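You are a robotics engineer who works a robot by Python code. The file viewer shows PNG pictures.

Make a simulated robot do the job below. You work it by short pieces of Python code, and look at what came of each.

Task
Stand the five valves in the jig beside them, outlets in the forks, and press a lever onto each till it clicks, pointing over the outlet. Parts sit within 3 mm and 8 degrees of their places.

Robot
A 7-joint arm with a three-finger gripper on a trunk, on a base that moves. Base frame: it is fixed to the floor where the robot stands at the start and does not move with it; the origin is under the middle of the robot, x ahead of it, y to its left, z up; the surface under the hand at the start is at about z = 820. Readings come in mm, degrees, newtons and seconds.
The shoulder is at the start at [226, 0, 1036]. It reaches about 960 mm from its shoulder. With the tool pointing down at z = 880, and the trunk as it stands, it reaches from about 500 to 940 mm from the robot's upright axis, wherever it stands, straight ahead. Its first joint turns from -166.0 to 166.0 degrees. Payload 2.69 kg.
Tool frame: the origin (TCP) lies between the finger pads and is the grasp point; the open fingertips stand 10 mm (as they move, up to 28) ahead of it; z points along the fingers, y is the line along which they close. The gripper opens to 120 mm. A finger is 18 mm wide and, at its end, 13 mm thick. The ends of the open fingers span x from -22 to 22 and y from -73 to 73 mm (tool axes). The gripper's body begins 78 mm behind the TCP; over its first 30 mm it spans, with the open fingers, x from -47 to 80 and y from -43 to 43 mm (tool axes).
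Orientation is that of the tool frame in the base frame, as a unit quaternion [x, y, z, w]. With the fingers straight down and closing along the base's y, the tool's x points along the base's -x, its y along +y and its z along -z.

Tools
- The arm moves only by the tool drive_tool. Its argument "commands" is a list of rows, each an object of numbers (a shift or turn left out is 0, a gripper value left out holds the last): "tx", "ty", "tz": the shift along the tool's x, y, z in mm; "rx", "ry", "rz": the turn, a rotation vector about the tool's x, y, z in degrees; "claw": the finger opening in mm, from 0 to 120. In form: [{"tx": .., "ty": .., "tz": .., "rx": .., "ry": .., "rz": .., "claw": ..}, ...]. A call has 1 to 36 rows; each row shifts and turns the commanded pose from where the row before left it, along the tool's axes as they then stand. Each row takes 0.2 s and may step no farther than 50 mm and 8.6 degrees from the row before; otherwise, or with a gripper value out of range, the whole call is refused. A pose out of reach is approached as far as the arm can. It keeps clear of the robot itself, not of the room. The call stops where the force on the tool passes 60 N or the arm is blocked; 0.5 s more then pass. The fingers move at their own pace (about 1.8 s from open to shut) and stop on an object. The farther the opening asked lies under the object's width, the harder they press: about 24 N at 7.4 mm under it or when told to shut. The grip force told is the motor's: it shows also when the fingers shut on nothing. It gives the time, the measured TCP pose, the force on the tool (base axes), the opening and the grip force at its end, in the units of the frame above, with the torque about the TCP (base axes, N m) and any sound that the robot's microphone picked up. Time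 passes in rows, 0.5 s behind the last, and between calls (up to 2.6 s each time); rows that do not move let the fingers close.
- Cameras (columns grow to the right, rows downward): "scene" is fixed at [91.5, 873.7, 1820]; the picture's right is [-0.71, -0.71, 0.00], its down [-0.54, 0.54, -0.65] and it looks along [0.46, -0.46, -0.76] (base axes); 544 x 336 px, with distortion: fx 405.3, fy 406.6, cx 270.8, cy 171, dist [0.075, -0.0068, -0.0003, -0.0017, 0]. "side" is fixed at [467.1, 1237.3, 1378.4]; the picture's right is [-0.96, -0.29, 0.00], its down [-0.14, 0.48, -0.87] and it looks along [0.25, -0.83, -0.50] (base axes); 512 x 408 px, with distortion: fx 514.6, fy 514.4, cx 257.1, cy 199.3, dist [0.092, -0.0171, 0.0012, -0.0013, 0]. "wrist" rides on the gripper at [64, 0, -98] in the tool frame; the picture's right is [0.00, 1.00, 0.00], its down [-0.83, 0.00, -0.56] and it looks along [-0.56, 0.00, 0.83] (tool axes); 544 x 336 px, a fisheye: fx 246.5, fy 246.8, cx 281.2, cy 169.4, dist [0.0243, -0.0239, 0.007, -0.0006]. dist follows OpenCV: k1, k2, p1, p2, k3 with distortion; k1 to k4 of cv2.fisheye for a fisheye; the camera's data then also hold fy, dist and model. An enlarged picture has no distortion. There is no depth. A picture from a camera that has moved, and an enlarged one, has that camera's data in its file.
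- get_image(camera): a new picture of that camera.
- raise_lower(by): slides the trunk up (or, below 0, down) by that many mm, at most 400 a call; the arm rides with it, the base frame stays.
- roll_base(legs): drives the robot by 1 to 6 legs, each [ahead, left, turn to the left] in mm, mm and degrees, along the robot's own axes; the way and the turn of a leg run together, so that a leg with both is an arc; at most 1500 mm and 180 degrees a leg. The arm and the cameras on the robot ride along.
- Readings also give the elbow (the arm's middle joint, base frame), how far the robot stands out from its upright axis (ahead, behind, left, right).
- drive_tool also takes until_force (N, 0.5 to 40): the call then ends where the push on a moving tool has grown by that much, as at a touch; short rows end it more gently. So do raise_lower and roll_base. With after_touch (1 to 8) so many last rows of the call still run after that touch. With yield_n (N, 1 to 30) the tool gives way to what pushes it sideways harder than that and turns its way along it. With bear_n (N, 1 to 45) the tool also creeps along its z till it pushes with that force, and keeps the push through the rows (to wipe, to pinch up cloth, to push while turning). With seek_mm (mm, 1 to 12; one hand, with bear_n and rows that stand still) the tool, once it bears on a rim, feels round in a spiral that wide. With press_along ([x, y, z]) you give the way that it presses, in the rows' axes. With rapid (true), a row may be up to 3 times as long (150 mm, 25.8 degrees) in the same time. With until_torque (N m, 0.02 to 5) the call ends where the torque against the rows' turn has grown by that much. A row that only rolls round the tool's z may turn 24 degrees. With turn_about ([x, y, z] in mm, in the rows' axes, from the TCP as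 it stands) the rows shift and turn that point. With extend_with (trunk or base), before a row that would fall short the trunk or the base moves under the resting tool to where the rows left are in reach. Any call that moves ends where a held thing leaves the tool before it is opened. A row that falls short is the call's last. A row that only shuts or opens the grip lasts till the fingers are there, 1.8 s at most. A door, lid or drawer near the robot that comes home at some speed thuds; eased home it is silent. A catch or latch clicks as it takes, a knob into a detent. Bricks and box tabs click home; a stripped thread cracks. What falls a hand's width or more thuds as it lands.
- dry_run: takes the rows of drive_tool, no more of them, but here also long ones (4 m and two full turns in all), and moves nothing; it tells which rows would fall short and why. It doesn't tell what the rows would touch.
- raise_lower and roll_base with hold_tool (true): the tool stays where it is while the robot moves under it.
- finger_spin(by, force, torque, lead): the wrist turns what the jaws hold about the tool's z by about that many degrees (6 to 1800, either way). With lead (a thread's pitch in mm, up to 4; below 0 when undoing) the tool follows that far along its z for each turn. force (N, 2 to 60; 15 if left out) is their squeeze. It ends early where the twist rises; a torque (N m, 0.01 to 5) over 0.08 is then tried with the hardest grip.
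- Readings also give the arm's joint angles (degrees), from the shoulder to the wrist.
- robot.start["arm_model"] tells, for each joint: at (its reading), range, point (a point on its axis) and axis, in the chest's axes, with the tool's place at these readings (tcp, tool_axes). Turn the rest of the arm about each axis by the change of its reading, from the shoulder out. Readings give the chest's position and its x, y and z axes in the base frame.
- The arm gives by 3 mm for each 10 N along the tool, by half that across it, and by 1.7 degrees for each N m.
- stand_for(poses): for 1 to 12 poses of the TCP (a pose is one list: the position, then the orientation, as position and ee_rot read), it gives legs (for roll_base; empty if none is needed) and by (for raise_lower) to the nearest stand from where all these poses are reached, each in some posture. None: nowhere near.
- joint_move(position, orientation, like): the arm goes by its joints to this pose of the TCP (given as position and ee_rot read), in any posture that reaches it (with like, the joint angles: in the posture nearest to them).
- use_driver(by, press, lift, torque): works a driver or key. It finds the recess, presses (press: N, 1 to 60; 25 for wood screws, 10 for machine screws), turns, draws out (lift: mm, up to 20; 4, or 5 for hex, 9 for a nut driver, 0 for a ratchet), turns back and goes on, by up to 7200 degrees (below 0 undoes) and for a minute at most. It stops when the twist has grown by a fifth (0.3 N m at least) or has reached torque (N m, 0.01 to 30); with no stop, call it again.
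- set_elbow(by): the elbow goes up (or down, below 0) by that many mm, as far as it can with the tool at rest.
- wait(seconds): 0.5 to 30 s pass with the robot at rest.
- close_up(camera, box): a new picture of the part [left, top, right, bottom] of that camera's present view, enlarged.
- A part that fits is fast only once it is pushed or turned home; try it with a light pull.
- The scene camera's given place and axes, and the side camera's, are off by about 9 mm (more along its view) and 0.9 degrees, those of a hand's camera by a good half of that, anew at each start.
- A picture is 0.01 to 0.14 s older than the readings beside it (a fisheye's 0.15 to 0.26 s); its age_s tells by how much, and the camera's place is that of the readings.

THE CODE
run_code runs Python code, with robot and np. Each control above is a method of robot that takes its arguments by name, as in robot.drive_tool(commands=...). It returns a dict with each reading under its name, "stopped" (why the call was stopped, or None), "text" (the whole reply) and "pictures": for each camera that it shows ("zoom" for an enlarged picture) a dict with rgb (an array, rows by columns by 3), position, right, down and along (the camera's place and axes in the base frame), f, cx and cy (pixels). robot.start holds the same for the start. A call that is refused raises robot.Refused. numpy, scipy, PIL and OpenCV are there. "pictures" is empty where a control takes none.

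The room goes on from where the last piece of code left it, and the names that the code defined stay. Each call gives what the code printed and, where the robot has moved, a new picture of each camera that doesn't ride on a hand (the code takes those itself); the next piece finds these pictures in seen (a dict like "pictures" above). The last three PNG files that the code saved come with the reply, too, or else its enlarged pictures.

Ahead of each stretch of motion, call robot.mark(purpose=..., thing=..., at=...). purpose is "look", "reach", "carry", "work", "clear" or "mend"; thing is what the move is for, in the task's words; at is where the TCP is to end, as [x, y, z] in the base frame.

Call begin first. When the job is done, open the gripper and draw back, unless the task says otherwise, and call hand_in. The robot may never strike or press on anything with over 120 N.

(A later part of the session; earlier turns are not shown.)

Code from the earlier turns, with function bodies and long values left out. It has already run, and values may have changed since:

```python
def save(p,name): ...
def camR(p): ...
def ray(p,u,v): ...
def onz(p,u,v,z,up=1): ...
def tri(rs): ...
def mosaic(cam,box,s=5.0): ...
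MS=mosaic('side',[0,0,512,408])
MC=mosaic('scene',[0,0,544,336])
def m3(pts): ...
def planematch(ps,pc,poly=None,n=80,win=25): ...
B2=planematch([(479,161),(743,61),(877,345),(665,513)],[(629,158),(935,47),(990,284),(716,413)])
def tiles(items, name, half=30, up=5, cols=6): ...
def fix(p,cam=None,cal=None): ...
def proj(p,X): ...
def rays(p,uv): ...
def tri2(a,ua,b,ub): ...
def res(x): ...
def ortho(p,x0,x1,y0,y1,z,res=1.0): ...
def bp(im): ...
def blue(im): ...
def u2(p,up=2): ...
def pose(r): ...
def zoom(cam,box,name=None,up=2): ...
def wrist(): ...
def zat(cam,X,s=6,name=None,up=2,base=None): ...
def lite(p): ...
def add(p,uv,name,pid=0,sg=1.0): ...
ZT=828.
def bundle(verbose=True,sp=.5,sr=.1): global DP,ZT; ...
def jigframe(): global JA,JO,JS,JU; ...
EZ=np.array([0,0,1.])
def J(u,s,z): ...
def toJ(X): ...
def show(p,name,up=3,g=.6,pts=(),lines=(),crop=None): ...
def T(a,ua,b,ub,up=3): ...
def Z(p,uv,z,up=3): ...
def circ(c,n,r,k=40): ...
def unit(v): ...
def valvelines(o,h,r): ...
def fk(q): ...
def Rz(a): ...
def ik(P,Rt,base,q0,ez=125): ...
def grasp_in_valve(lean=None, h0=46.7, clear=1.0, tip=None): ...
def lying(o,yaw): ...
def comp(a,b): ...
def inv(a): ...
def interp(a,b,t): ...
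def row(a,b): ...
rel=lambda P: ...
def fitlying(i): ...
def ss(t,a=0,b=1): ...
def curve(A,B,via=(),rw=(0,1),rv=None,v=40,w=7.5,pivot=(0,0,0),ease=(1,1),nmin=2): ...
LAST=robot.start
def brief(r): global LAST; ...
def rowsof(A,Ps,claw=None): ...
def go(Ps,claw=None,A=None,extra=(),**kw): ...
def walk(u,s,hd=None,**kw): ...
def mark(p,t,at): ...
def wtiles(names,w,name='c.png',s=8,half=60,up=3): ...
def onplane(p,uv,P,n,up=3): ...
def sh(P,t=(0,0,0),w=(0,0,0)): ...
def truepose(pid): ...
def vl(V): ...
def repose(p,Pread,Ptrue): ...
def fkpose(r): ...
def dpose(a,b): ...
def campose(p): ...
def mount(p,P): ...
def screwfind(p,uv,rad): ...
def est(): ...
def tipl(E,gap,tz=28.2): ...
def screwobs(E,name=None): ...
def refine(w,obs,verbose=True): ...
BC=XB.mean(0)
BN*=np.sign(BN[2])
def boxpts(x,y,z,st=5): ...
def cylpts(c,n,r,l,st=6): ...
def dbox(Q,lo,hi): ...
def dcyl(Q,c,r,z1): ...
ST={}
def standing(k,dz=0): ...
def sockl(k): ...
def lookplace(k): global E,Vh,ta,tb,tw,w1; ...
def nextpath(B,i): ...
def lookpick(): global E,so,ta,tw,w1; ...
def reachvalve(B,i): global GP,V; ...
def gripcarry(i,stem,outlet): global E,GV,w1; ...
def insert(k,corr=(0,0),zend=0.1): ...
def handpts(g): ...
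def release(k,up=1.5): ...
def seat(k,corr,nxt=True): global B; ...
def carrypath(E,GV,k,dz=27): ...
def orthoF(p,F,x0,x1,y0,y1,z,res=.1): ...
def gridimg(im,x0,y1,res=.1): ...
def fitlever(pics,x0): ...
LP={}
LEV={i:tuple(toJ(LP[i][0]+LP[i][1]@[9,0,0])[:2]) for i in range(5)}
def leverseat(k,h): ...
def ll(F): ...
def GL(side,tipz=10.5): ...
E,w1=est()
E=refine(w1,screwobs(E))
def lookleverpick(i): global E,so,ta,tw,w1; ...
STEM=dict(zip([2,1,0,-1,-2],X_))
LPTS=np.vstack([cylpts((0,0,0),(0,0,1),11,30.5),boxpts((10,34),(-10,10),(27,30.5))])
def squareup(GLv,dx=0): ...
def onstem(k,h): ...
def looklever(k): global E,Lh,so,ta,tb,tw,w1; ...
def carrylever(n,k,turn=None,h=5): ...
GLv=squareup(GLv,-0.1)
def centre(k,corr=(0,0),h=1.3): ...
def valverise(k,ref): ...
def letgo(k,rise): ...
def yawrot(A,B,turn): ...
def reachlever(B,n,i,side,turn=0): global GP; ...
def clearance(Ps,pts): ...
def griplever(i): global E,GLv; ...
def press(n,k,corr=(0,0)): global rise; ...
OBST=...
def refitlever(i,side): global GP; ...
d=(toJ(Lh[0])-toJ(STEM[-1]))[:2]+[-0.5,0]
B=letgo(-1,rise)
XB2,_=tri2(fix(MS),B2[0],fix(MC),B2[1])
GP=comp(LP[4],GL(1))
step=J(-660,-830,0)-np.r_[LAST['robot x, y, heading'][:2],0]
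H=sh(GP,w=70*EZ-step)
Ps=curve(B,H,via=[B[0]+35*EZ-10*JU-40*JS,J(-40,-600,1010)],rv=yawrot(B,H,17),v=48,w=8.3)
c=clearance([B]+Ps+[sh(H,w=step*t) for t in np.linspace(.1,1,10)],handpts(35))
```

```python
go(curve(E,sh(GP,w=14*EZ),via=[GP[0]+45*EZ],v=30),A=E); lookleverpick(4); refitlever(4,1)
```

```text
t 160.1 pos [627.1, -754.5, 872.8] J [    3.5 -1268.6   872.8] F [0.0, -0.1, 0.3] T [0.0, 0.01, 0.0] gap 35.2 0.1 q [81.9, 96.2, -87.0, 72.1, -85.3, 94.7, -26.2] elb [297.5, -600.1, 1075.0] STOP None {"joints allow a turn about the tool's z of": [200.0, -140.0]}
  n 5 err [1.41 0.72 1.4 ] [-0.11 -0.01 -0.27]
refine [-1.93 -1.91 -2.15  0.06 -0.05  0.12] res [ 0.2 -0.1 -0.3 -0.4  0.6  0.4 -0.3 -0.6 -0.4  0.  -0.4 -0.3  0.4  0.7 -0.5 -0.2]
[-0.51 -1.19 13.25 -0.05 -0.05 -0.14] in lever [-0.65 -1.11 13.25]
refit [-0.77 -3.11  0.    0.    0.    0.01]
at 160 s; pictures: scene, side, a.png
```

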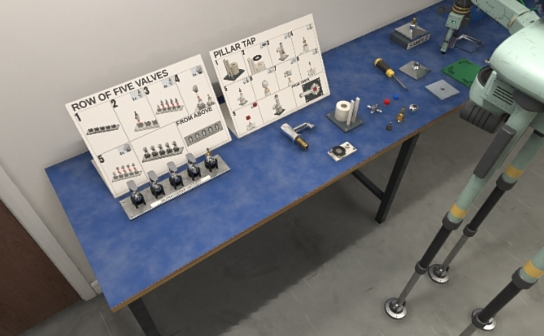

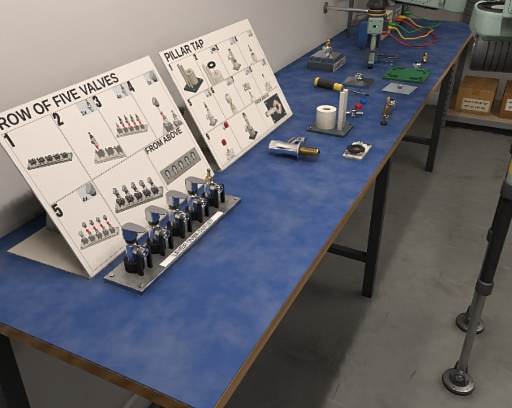

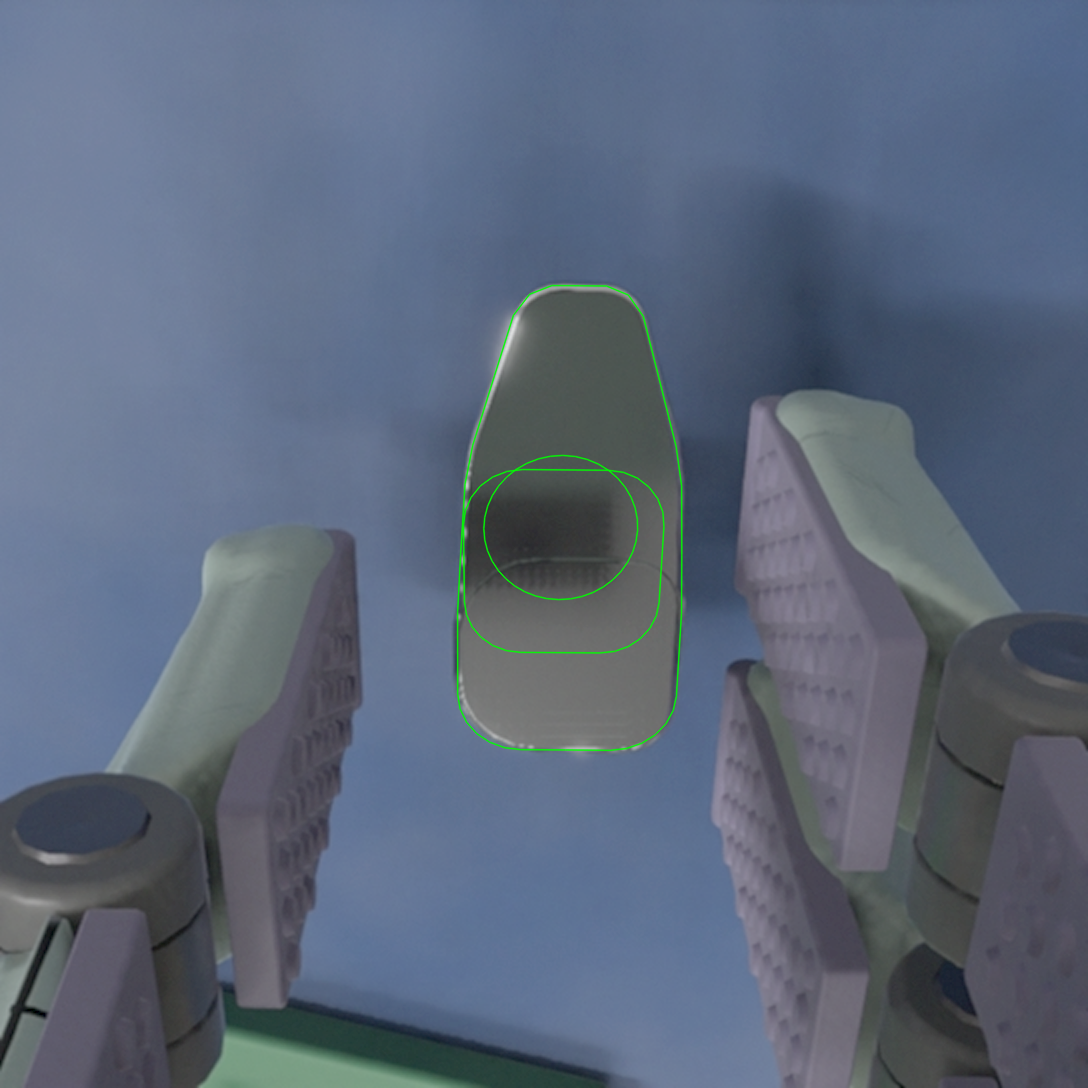

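```python
print(dpose(E,GP)); griplever(4); print(GLv)
```

```text
[ 0.25  1.93 13.25 -0.05 -0.05 -0.15]
t 161.7 pos [626.3, -756.9, 859.5] J [    3.1 -1271.1   859.5] F [0.4, -0.1, 0.7] T [0.03, 0.04, -0.01] gap 21.0 23.9 q [81.9, 95.2, -87.7, 72.1, -86.0, 93.7, -26.9] elb [299.6, -602.4, 1068.6] STOP None {"joints allow a turn about the tool's z of": [200.0, -140.0]}
  n 5 err [1.38 1.43 2.1 ] [-0.34 -0.02  0.3 ]
refine [-1.17 -2.04 -1.54  0.17 -0.04  0.11] res [ 1.   0.3  0.3 -0.3  1.5  0.9  0.  -0.2 -0.5 -0.2 -0.9 -0.7  0.1  0.2 -1.4 -1.2]
[ 0.21 -0.61  0.56 -0.17 -0.07  0.41] in lever [ 0.14 -0.63  0.56]
(array([ 0.13,  0.  , 39.26]), array([[ 1.,  0.,  0.],
       [ 0., -1.,  0.],
       [ 0.,  0., -1.]]))
at 162 s; pictures: scene, side, a.png
```

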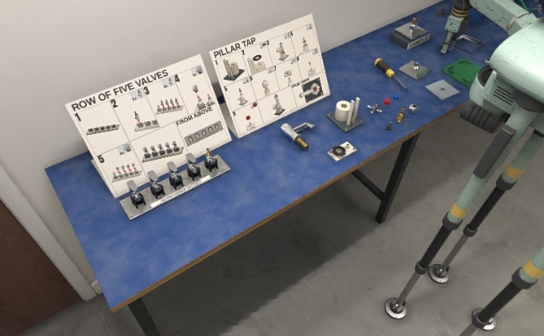

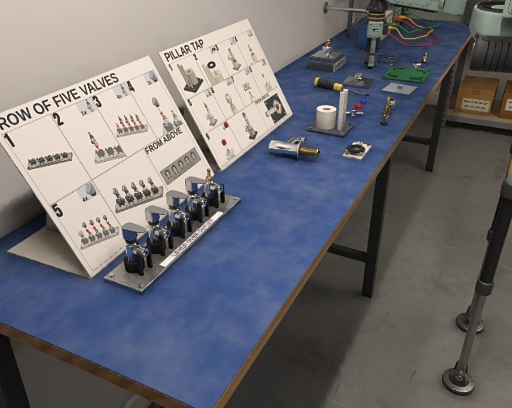

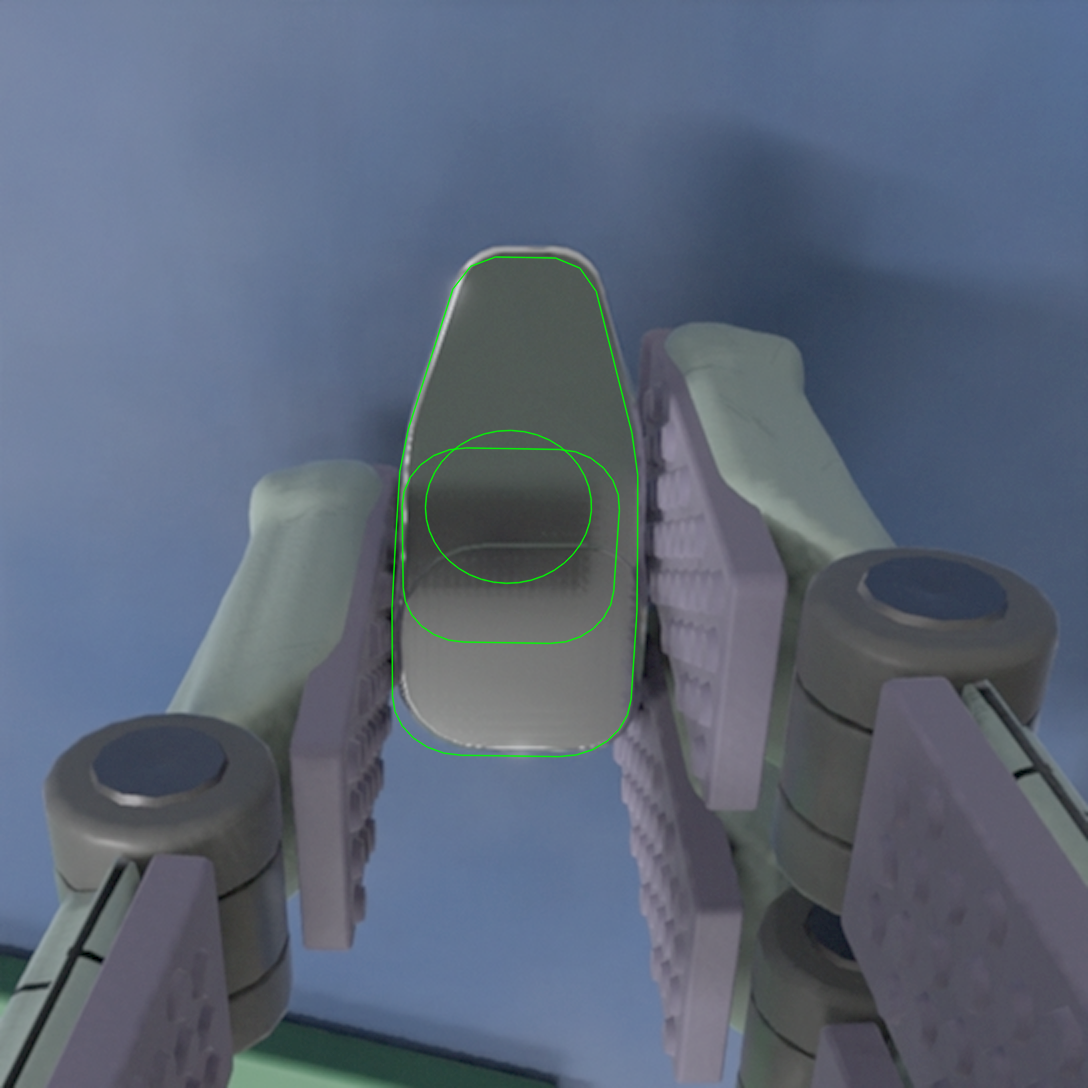

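```python
print(OBST,ST,LEV)
x,y,h=LAST['robot x, y, heading']; step=J(-660,-540,0)-[x,y,0]; print('step',step,h)
Bf=comp(onstem(-2,5),GLv); pv=inv(GLv)[0]
Hf=sh(comp(onstem(-2,50),GLv),w=-30*JU-15*JS); B=sh(Hf,w=-step)
a=E[0]+E[1]@pv; b=B[0]+B[1]@pv; print(toJ(a),toJ(b))
Ps=curve(E,B,via=[np.r_[a[:2],ZT+200],J(-60,-1000,1010),J(-50,-600,1000)],pivot=pv,rv=yawrot(E,B,162),rw=(0.04,1),v=48,w=8.3)
print(len(Ps))
for P in Ps: print(toJ(P[0]+P[1]@pv).round(0), end=' ')
print()
Pall=[sh(E,w=(0,0,8))]+Ps[1:]+[interp(B,Hf,t) for t in np.linspace(.1,1,10)]
print(clearance(Pall,handpts(22))); print(clearance(Pall,(LPTS-GLv[0])@GLv[1]))
print(robot.dry_run(commands=rowsof(E,Ps))['text'])
```

```text
{'fork': ((-102, -640), 22, 936), 'pillar': ((-55, -640), 32, 880), 'tap': ((-40, -460), 85, 865), 'head': ((-184, -808), 16, 878), 'shroud': ((-190, -875), 20, 860), 'shower': ((-30, -1052), 60, 862), 'ring': ((-195, -500), 50, 855), 'sample': ((155, -1250), 75, 920)} {-2: False, -1: True, 0: True, 1: True, 2: True} {}
step [ 49.13 281.55   0.  ] -9.9
[    2.27 -1273.5    818.71] [ -18.12 -425.02  957.73]
turn 162.3952667613098
25
[    2. -1273.   834.] [    1. -1265.   870.] [   -4. -1241.   910.] [  -10. -1207.   938.] [  -14. -1174.   955.] [  -19. -1141.   967.] [  -22. -1108.   976.] [  -26. -1075.   982.] [  -29. -1041.   987.] [  -32. -1006.   991.] [ -34. -971.  993.] [ -36. -936.  995.] [ -38. -899.  996.] [ -39. -862.  996.] [ -40. -824.  996.] [ -41. -784.  995.] [ -41. -742.  994.] [ -40. -699.  991.] [ -39. -653.  988.] [ -37. -605.  984.] [ -34. -558.  979.] [ -30. -511.  973.] [ -24. -464.  966.] [ -20. -436.  960.] [ -18. -425.  958.] 
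{'table': 29.6, 'board': 73.7, 'posts': 96.0, 'standing': 60.8, 'fork': 65.3, 'pillar': 112.7, 'tap': 103.7, 'head': 164.3, 'shroud': 180.9, 'shower': 110.1, 'ring': 159.2, 'sample': 53.3}
{'table': 18.7, 'board': 75.7, 'posts': 85.0, 'standing': 53.1, 'fork': 59.5, 'pillar': 103.2, 'tap': 92.7, 'head': 165.6, 'shroud': 181.7, 'shower': 105.5, 'ring': 157.1, 'sample': 44.5}
every row is in reach
at 162 s; pictures: scene, side
```

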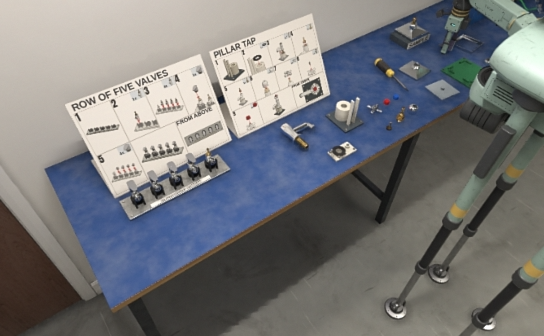

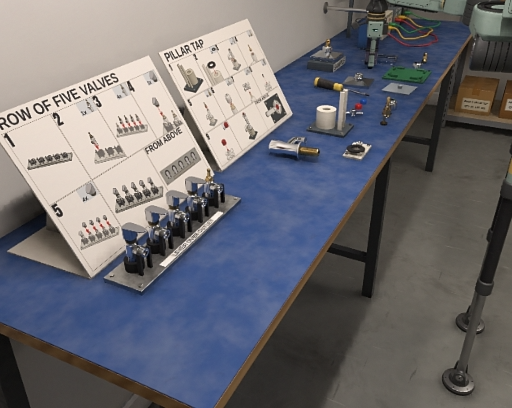

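```python
mark('carry','fifth lever',comp(onstem(-2,0),GLv)[0])
r=go(Ps,A=E)
assert not r['stopped'] and 20<r['finger_gap']<22
r=walk(-660,-540)
looklever(-2)
```

```text
t 167.2 pos [763.2, 82.6, 996.2] J [ -11.8 -420.7  996.2] F [-1.0, -0.1, -1.3] T [0.02, 0.03, -0.01] gap 21.0 23.6 q [-4.4, 108.4, -83.0, 74.3, -73.6, 101.3, -97.9] elb [617.4, -245.8, 1152.8] STOP None {"joints allow a turn about the tool's z of": [270.0, -70.0]}
  n 25 err [ 7.1   3.14 -0.79] [ 0.13  0.17 -0.28]
t 170.2 pos [812.8, 357.8, 997.4] J [ -12.1 -141.   997.4] F [0.1, -0.2, -0.5] T [-0.02, -0.01, 0.03] gap 21.0 24.1 q [-4.3, 108.4, -82.9, 74.5, -73.5, 101.3, -97.8] elb [666.6, 39.2, 1151.8] STOP None {}
[102.8, 80.5, -10.4]
refine [ 1.69 -0.34 -0.73  0.03  0.07 -0.02] res [ 0.   0.1  1.   0.5 -0.4 -0.1  0.3 -0.1 -0.2 -0.3  0.1 -0.2 -0.6 -0.4 -0.4 -0.2]
lever-stem u,s,z [-20.43 -16.84  49.68] [ 0.04  0.26 -0.89]
at 170 s; pictures: scene, side, a.png, b.png, c.png
```

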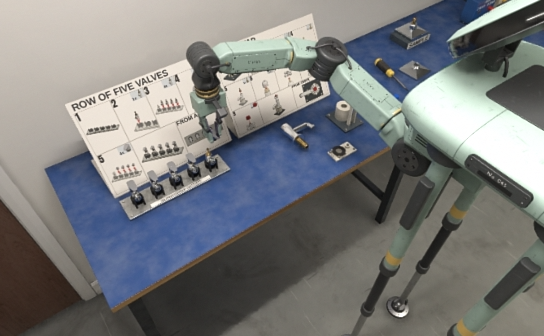

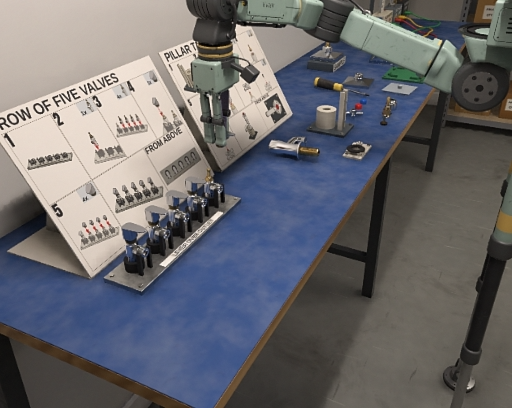

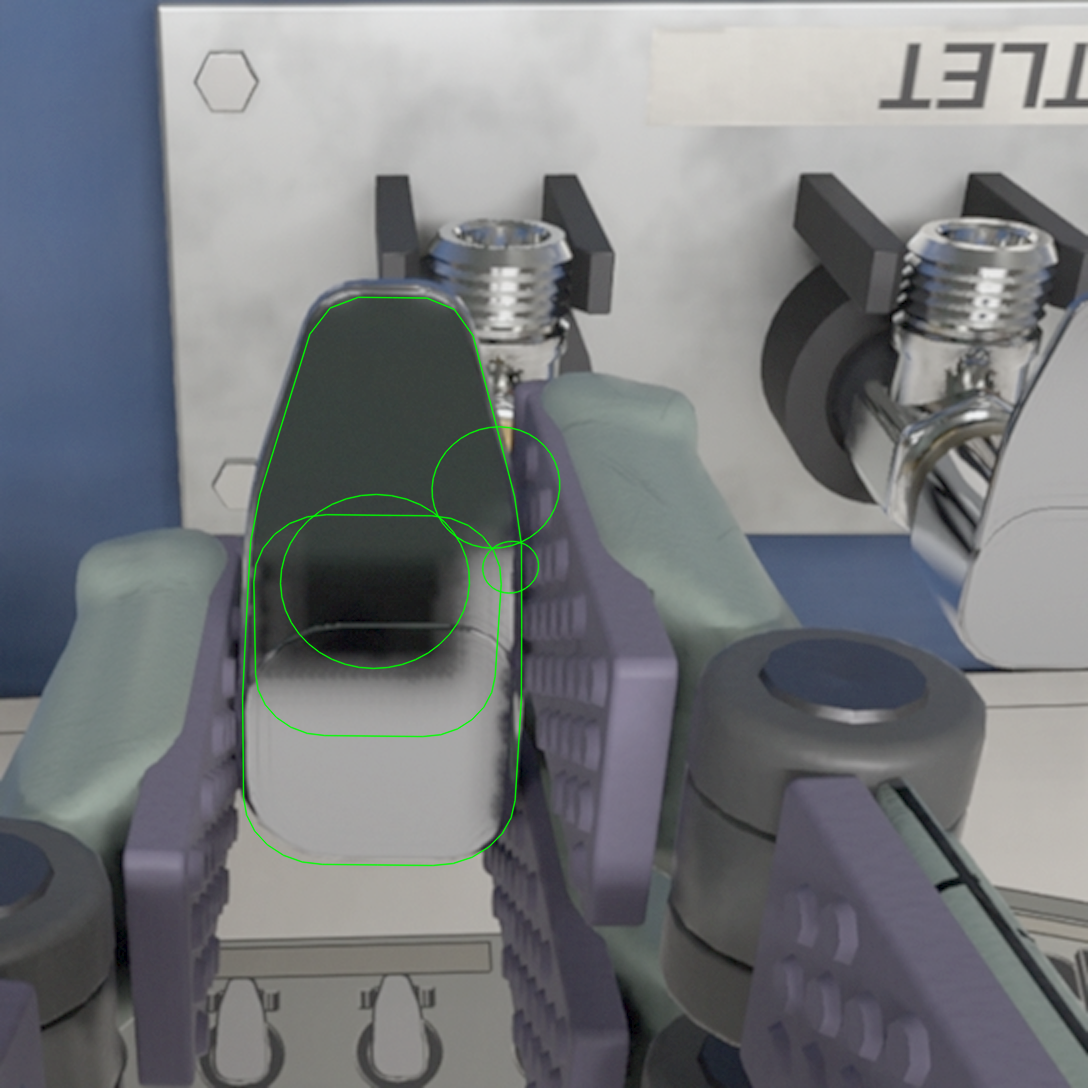

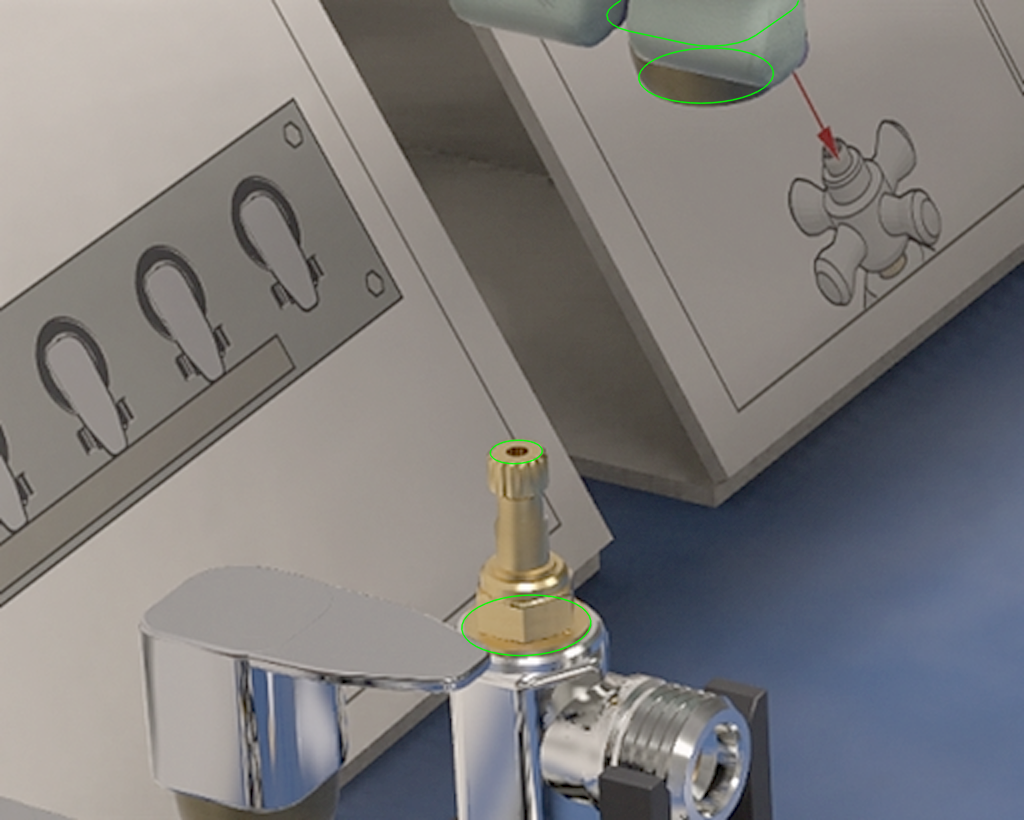

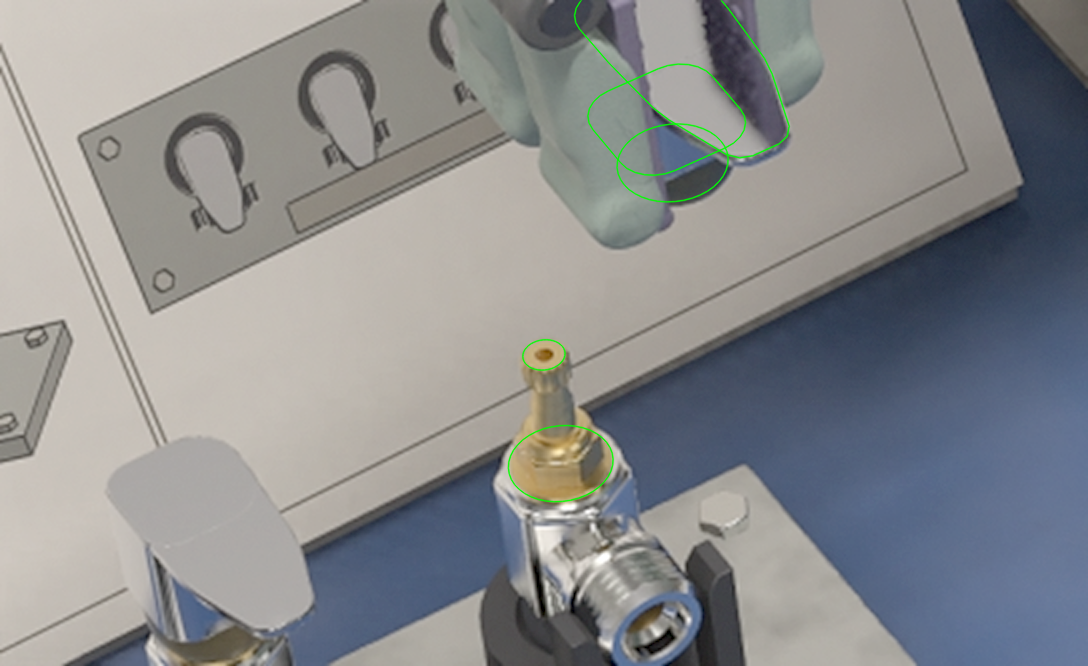

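```python
Bf=comp(onstem(-2,5),GLv)
Ps=curve(E,Bf,via=[STEM[-2]+35*EZ],pivot=pv,rw=(0,.8),v=20)
print(clearance([E]+Ps,handpts(22)))
go(Ps,A=E); looklever(-2)
```

```text
{'table': 105.0, 'board': 82.0, 'posts': 51.0, 'standing': 17.1, 'fork': 461.7, 'pillar': 453.8, 'tap': 235.2, 'head': 654.8, 'shroud': 719.2, 'shower': 834.7, 'ring': 347.8, 'sample': 1012.4}
t 171.5 pos [837.3, 371.0, 952.1] J [   9.7 -123.7  952.1] F [0.0, 0.9, -0.1] T [-0.01, -0.01, -0.05] gap 21.0 23.9 q [-6.9, 104.9, -86.4, 70.9, -77.2, 98.1, -101.0] elb [674.6, 48.9, 1129.7] STOP None {"joints allow a turn about the tool's z of": [280.0, -70.0]}
  n 5 err [-0.13  0.58  0.11] [-0.03 -0.27  0.06]
refine [ 0.44 -0.11 -0.53 -0.03  0.08 -0.03] res [-0.   0.2  1.1  0.3 -0.6 -0.1  0.2 -0.2 -0.1 -0.   0.3 -0.1 -0.5 -0.4 -0.2 -0.2]
lever-stem u,s,z [0.36 0.51 4.58] [-0.05 -0.19  0.03]
at 172 s; pictures: scene, side, a.png, b.png, c.png
```

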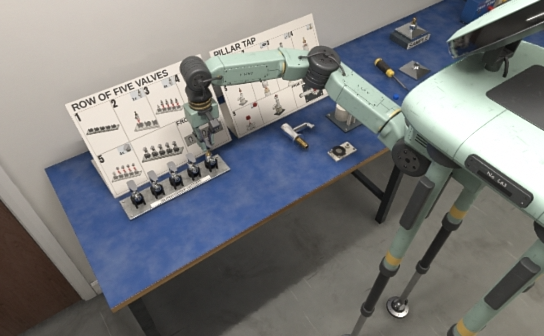

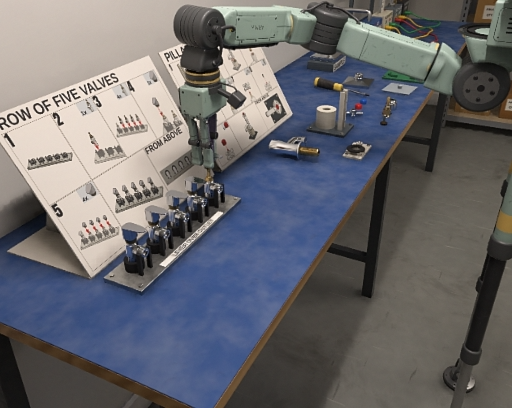

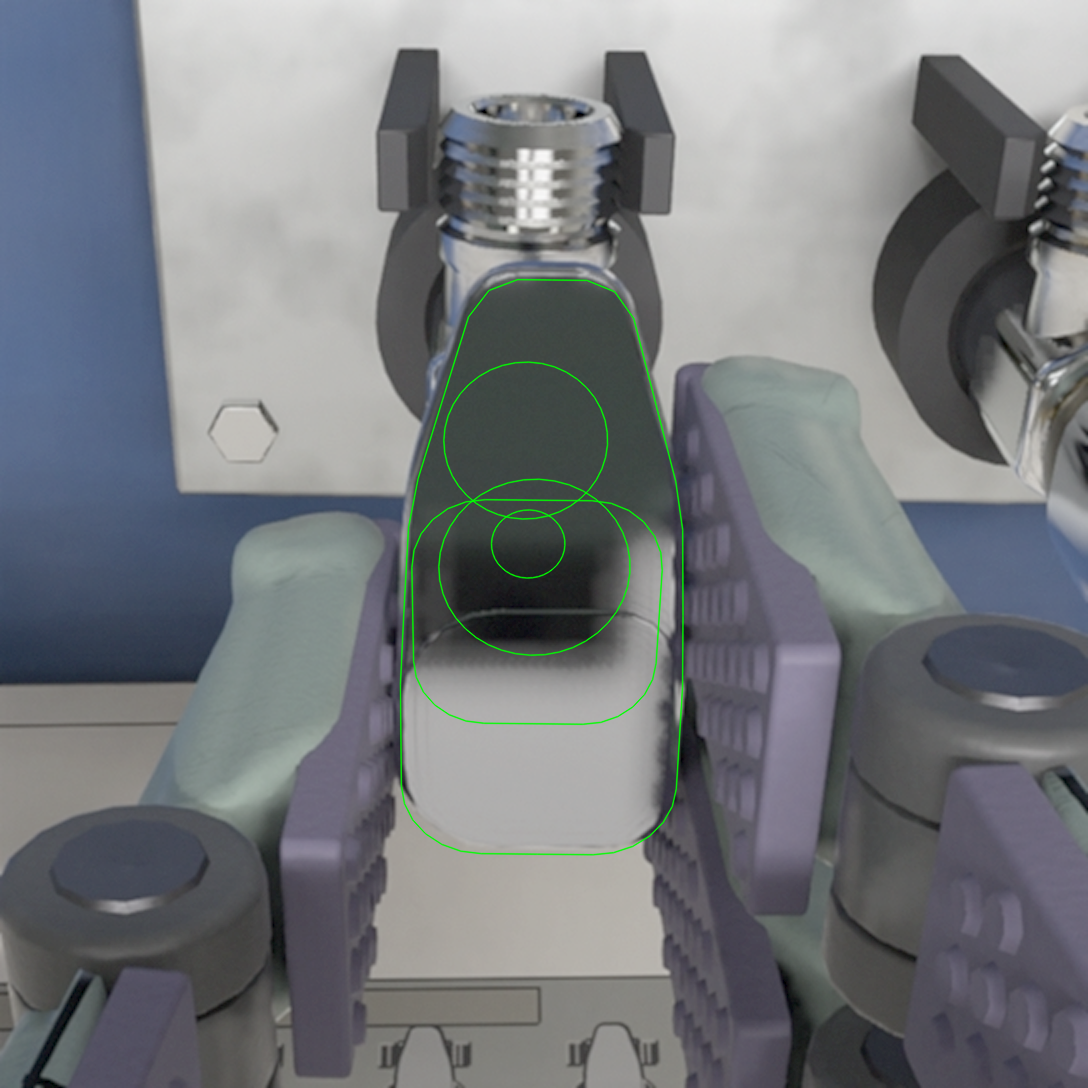

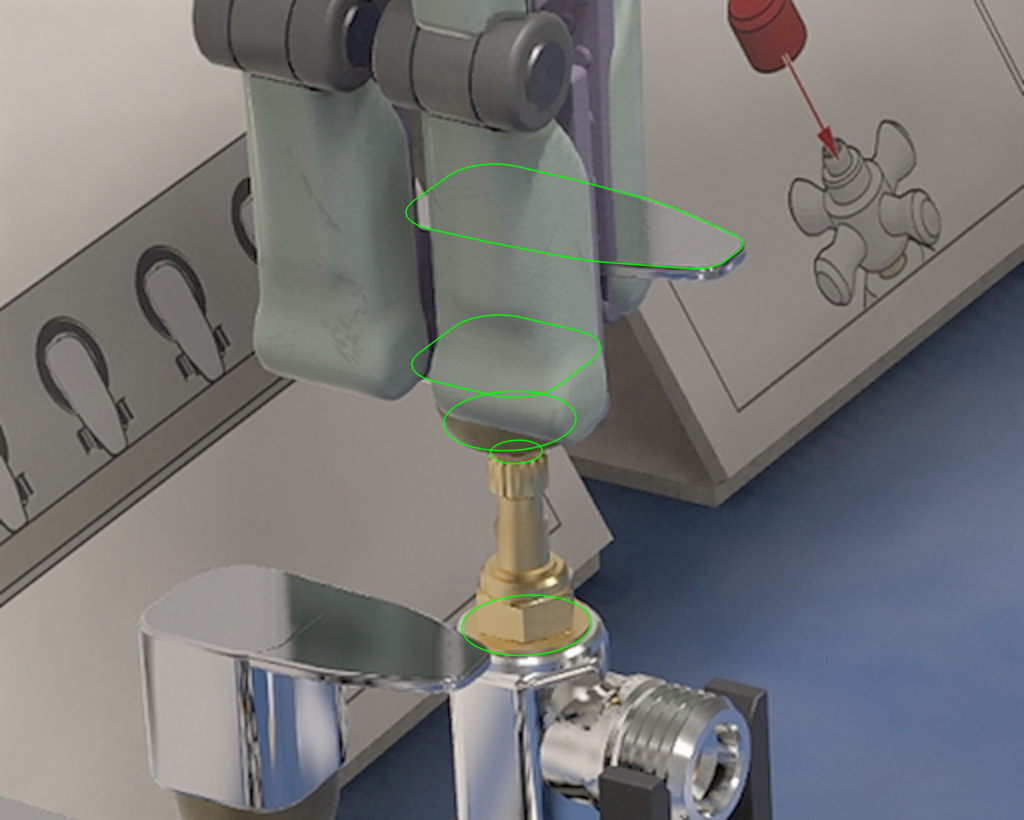

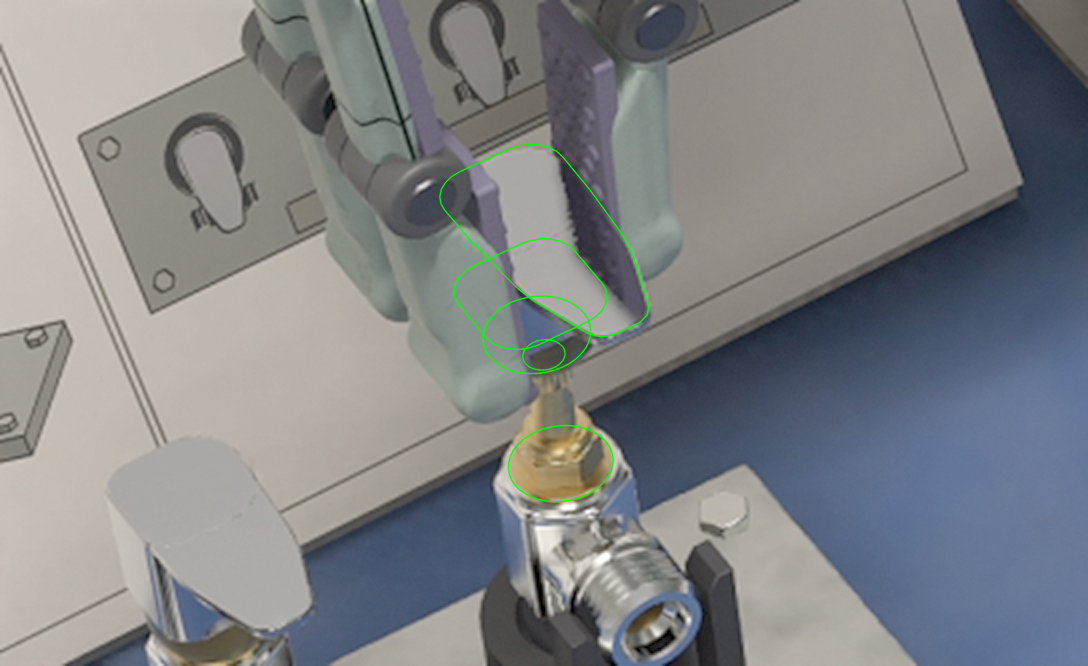

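```python
press(4,-2,(-0.35,-0.1)); print('rise',rise)
```

```text
t 173.7 pos [837.3, 370.1, 939.2] J [   9.8 -124.6  939.2] F [-0.4, 0.2, 0.3] T [-0.01, -0.05, 0.0] gap 21.0 23.8 q [-6.4, 103.7, -86.8, 71.9, -77.6, 96.9, -100.7] elb [681.4, 48.6, 1118.2] STOP stopped in row 8: the force on the tool changed by as much as was asked; the commanded pose now lies on the row's line, as far along as the tool got {"joints allow a turn about the tool's z of": [280.0, -70.0], 'stopped in row 8': "the force on the tool changed by as much as was asked; the commanded pose now lies on the row's line, as far along as the tool got"}
  n 9 err [-0.49 -0.36 12.71] [0.47 0.14 0.06]
refine [ 0.07  0.61 -1.44 -0.1  -0.   -0.06] res [-0.2 -0.   0.6  0.2 -0.6 -0.1 -0.1 -0.2  0.3  0.   0.8  0.3 -0.1 -0.3  0.2 -0. ]
lever-stem u,s,z [-0.24  0.5  -9.23] [ 0.37  0.14 -0.  ]
rise None
at 174 s; pictures: scene, side, a.png, b.png, c.png
```

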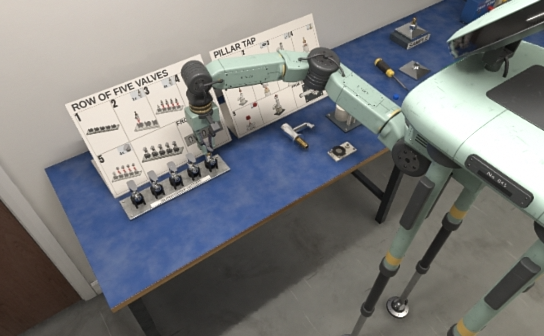

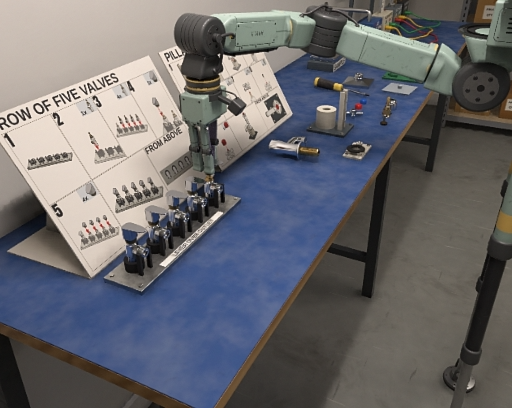

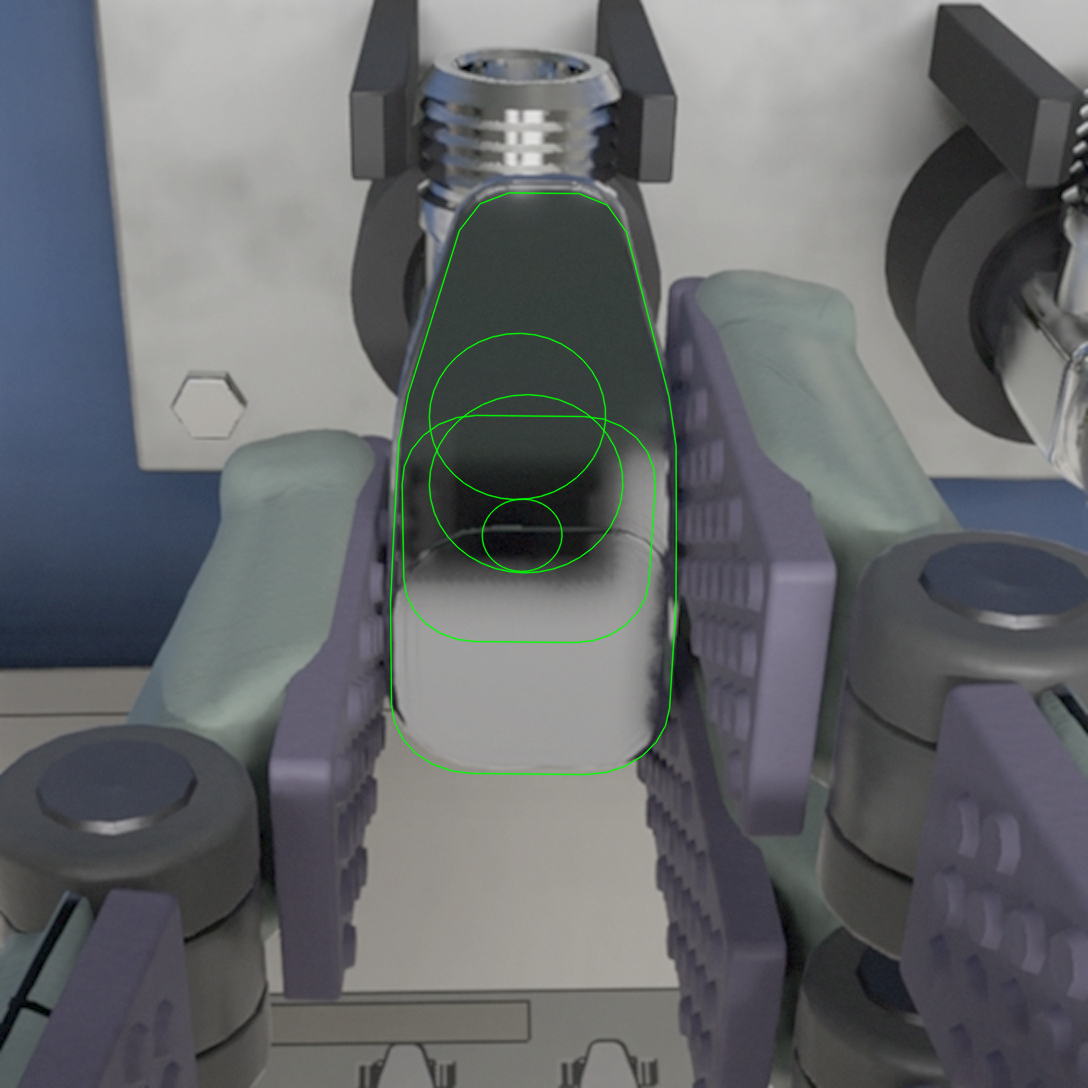

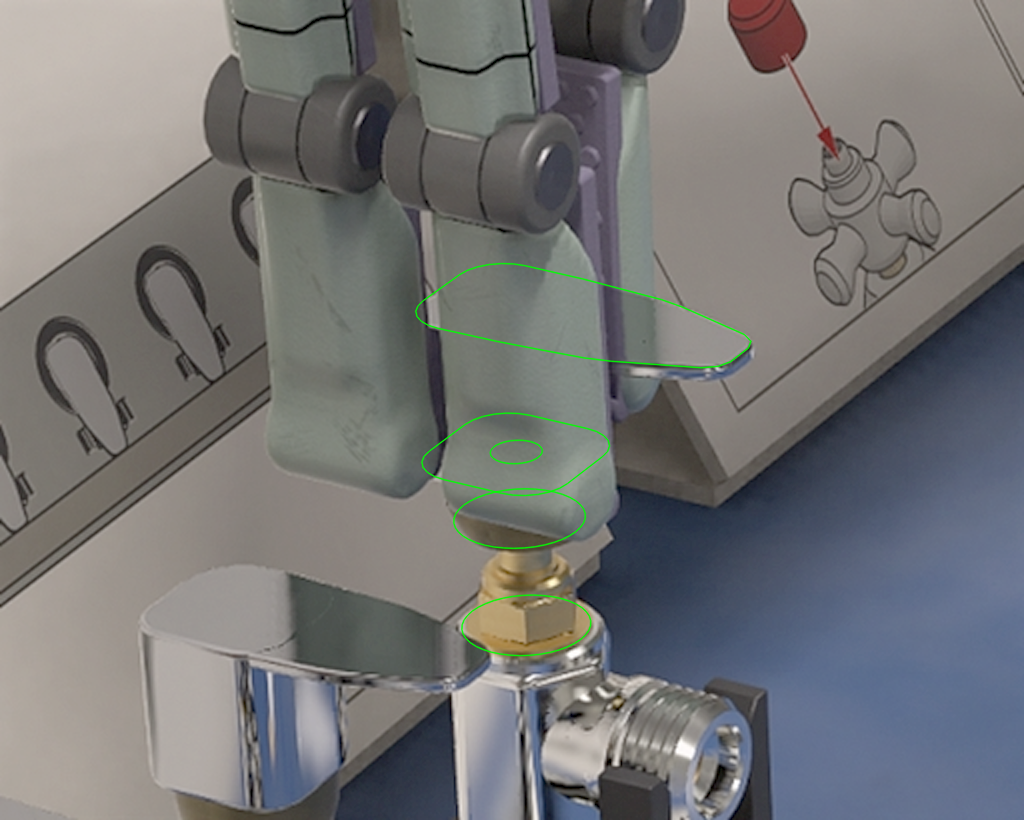

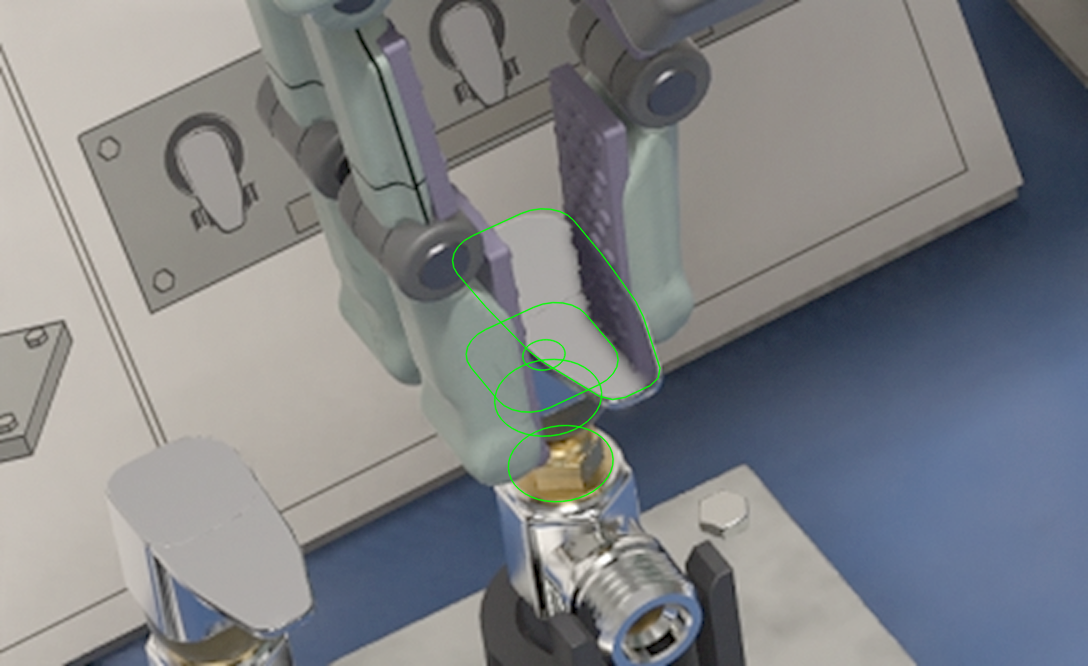

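```python
print(LAST['text'])
print(toJ(STEM[-2]), standing(-2))
L=ll(Lh)+[circ(STEM[-2]-z*EZ,EZ,r_) for z,r_ in((14.5,3.2),(16,5.6),(25,8.3))]
ta=zat('side',STEM[-2]-12*EZ,16); show(ta,'b.png',2,.6,lines=L+vl(standing(-2)))
tb=zat('scene',STEM[-2]-12*EZ,18); show(tb,'c.png',2,.6,lines=L+vl(standing(-2)))
tw=zat('wrist',STEM[-2]-15*EZ,4,base=w1); show(mount(tw,E),'a.png',2,.6,lines=ll(Lh)[:1]+vl(standing(-2)))
```

```text
time_s: 173.7
position: [837.3, 370.1, 939.2]
ee_rot: [0.089, 0.996, 0.004, -0.002]
ft_force: [-0.4, 0.2, 0.3]
ft_torque: [-0.01, -0.05, 0.0]
finger_gap: 21.0
grip_force: 23.8
joint angles: [-6.4, 103.7, -86.8, 71.9, -77.6, 96.9, -100.7]
elbow: [681.4, 48.6, 1118.2]
joints allow a turn about the tool's z of: [280.0, -70.0]
trunk travel left (down, up): [-611.0, 2.0]
robot x, y, heading: [102.9, 80.7, -10.4]
stands out: [715.0, 306.0, 461.0, 306.0]
chest position: [228.6, 55.2, 1033.1]
chest axes: [[0.9834, -0.1817, 0.0001], [0.1817, 0.9834, 0.0001], [-0.0001, -0.0001, 1.0]]
stopped in row 8: the force on the tool changed by as much as was asked; the commanded pose now lies on the row's line, as far along as the tool got
[  10.03 -124.22  907.73] (array([837.44, 370.44, 828.7 ]), array([[ 0.  , -0.34, -0.94],
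       [ 0.  ,  0.94, -0.34],
       [ 1.  ,  0.  ,  0.  ]]))
at 174 s; pictures: b.png, c.png, a.png
```

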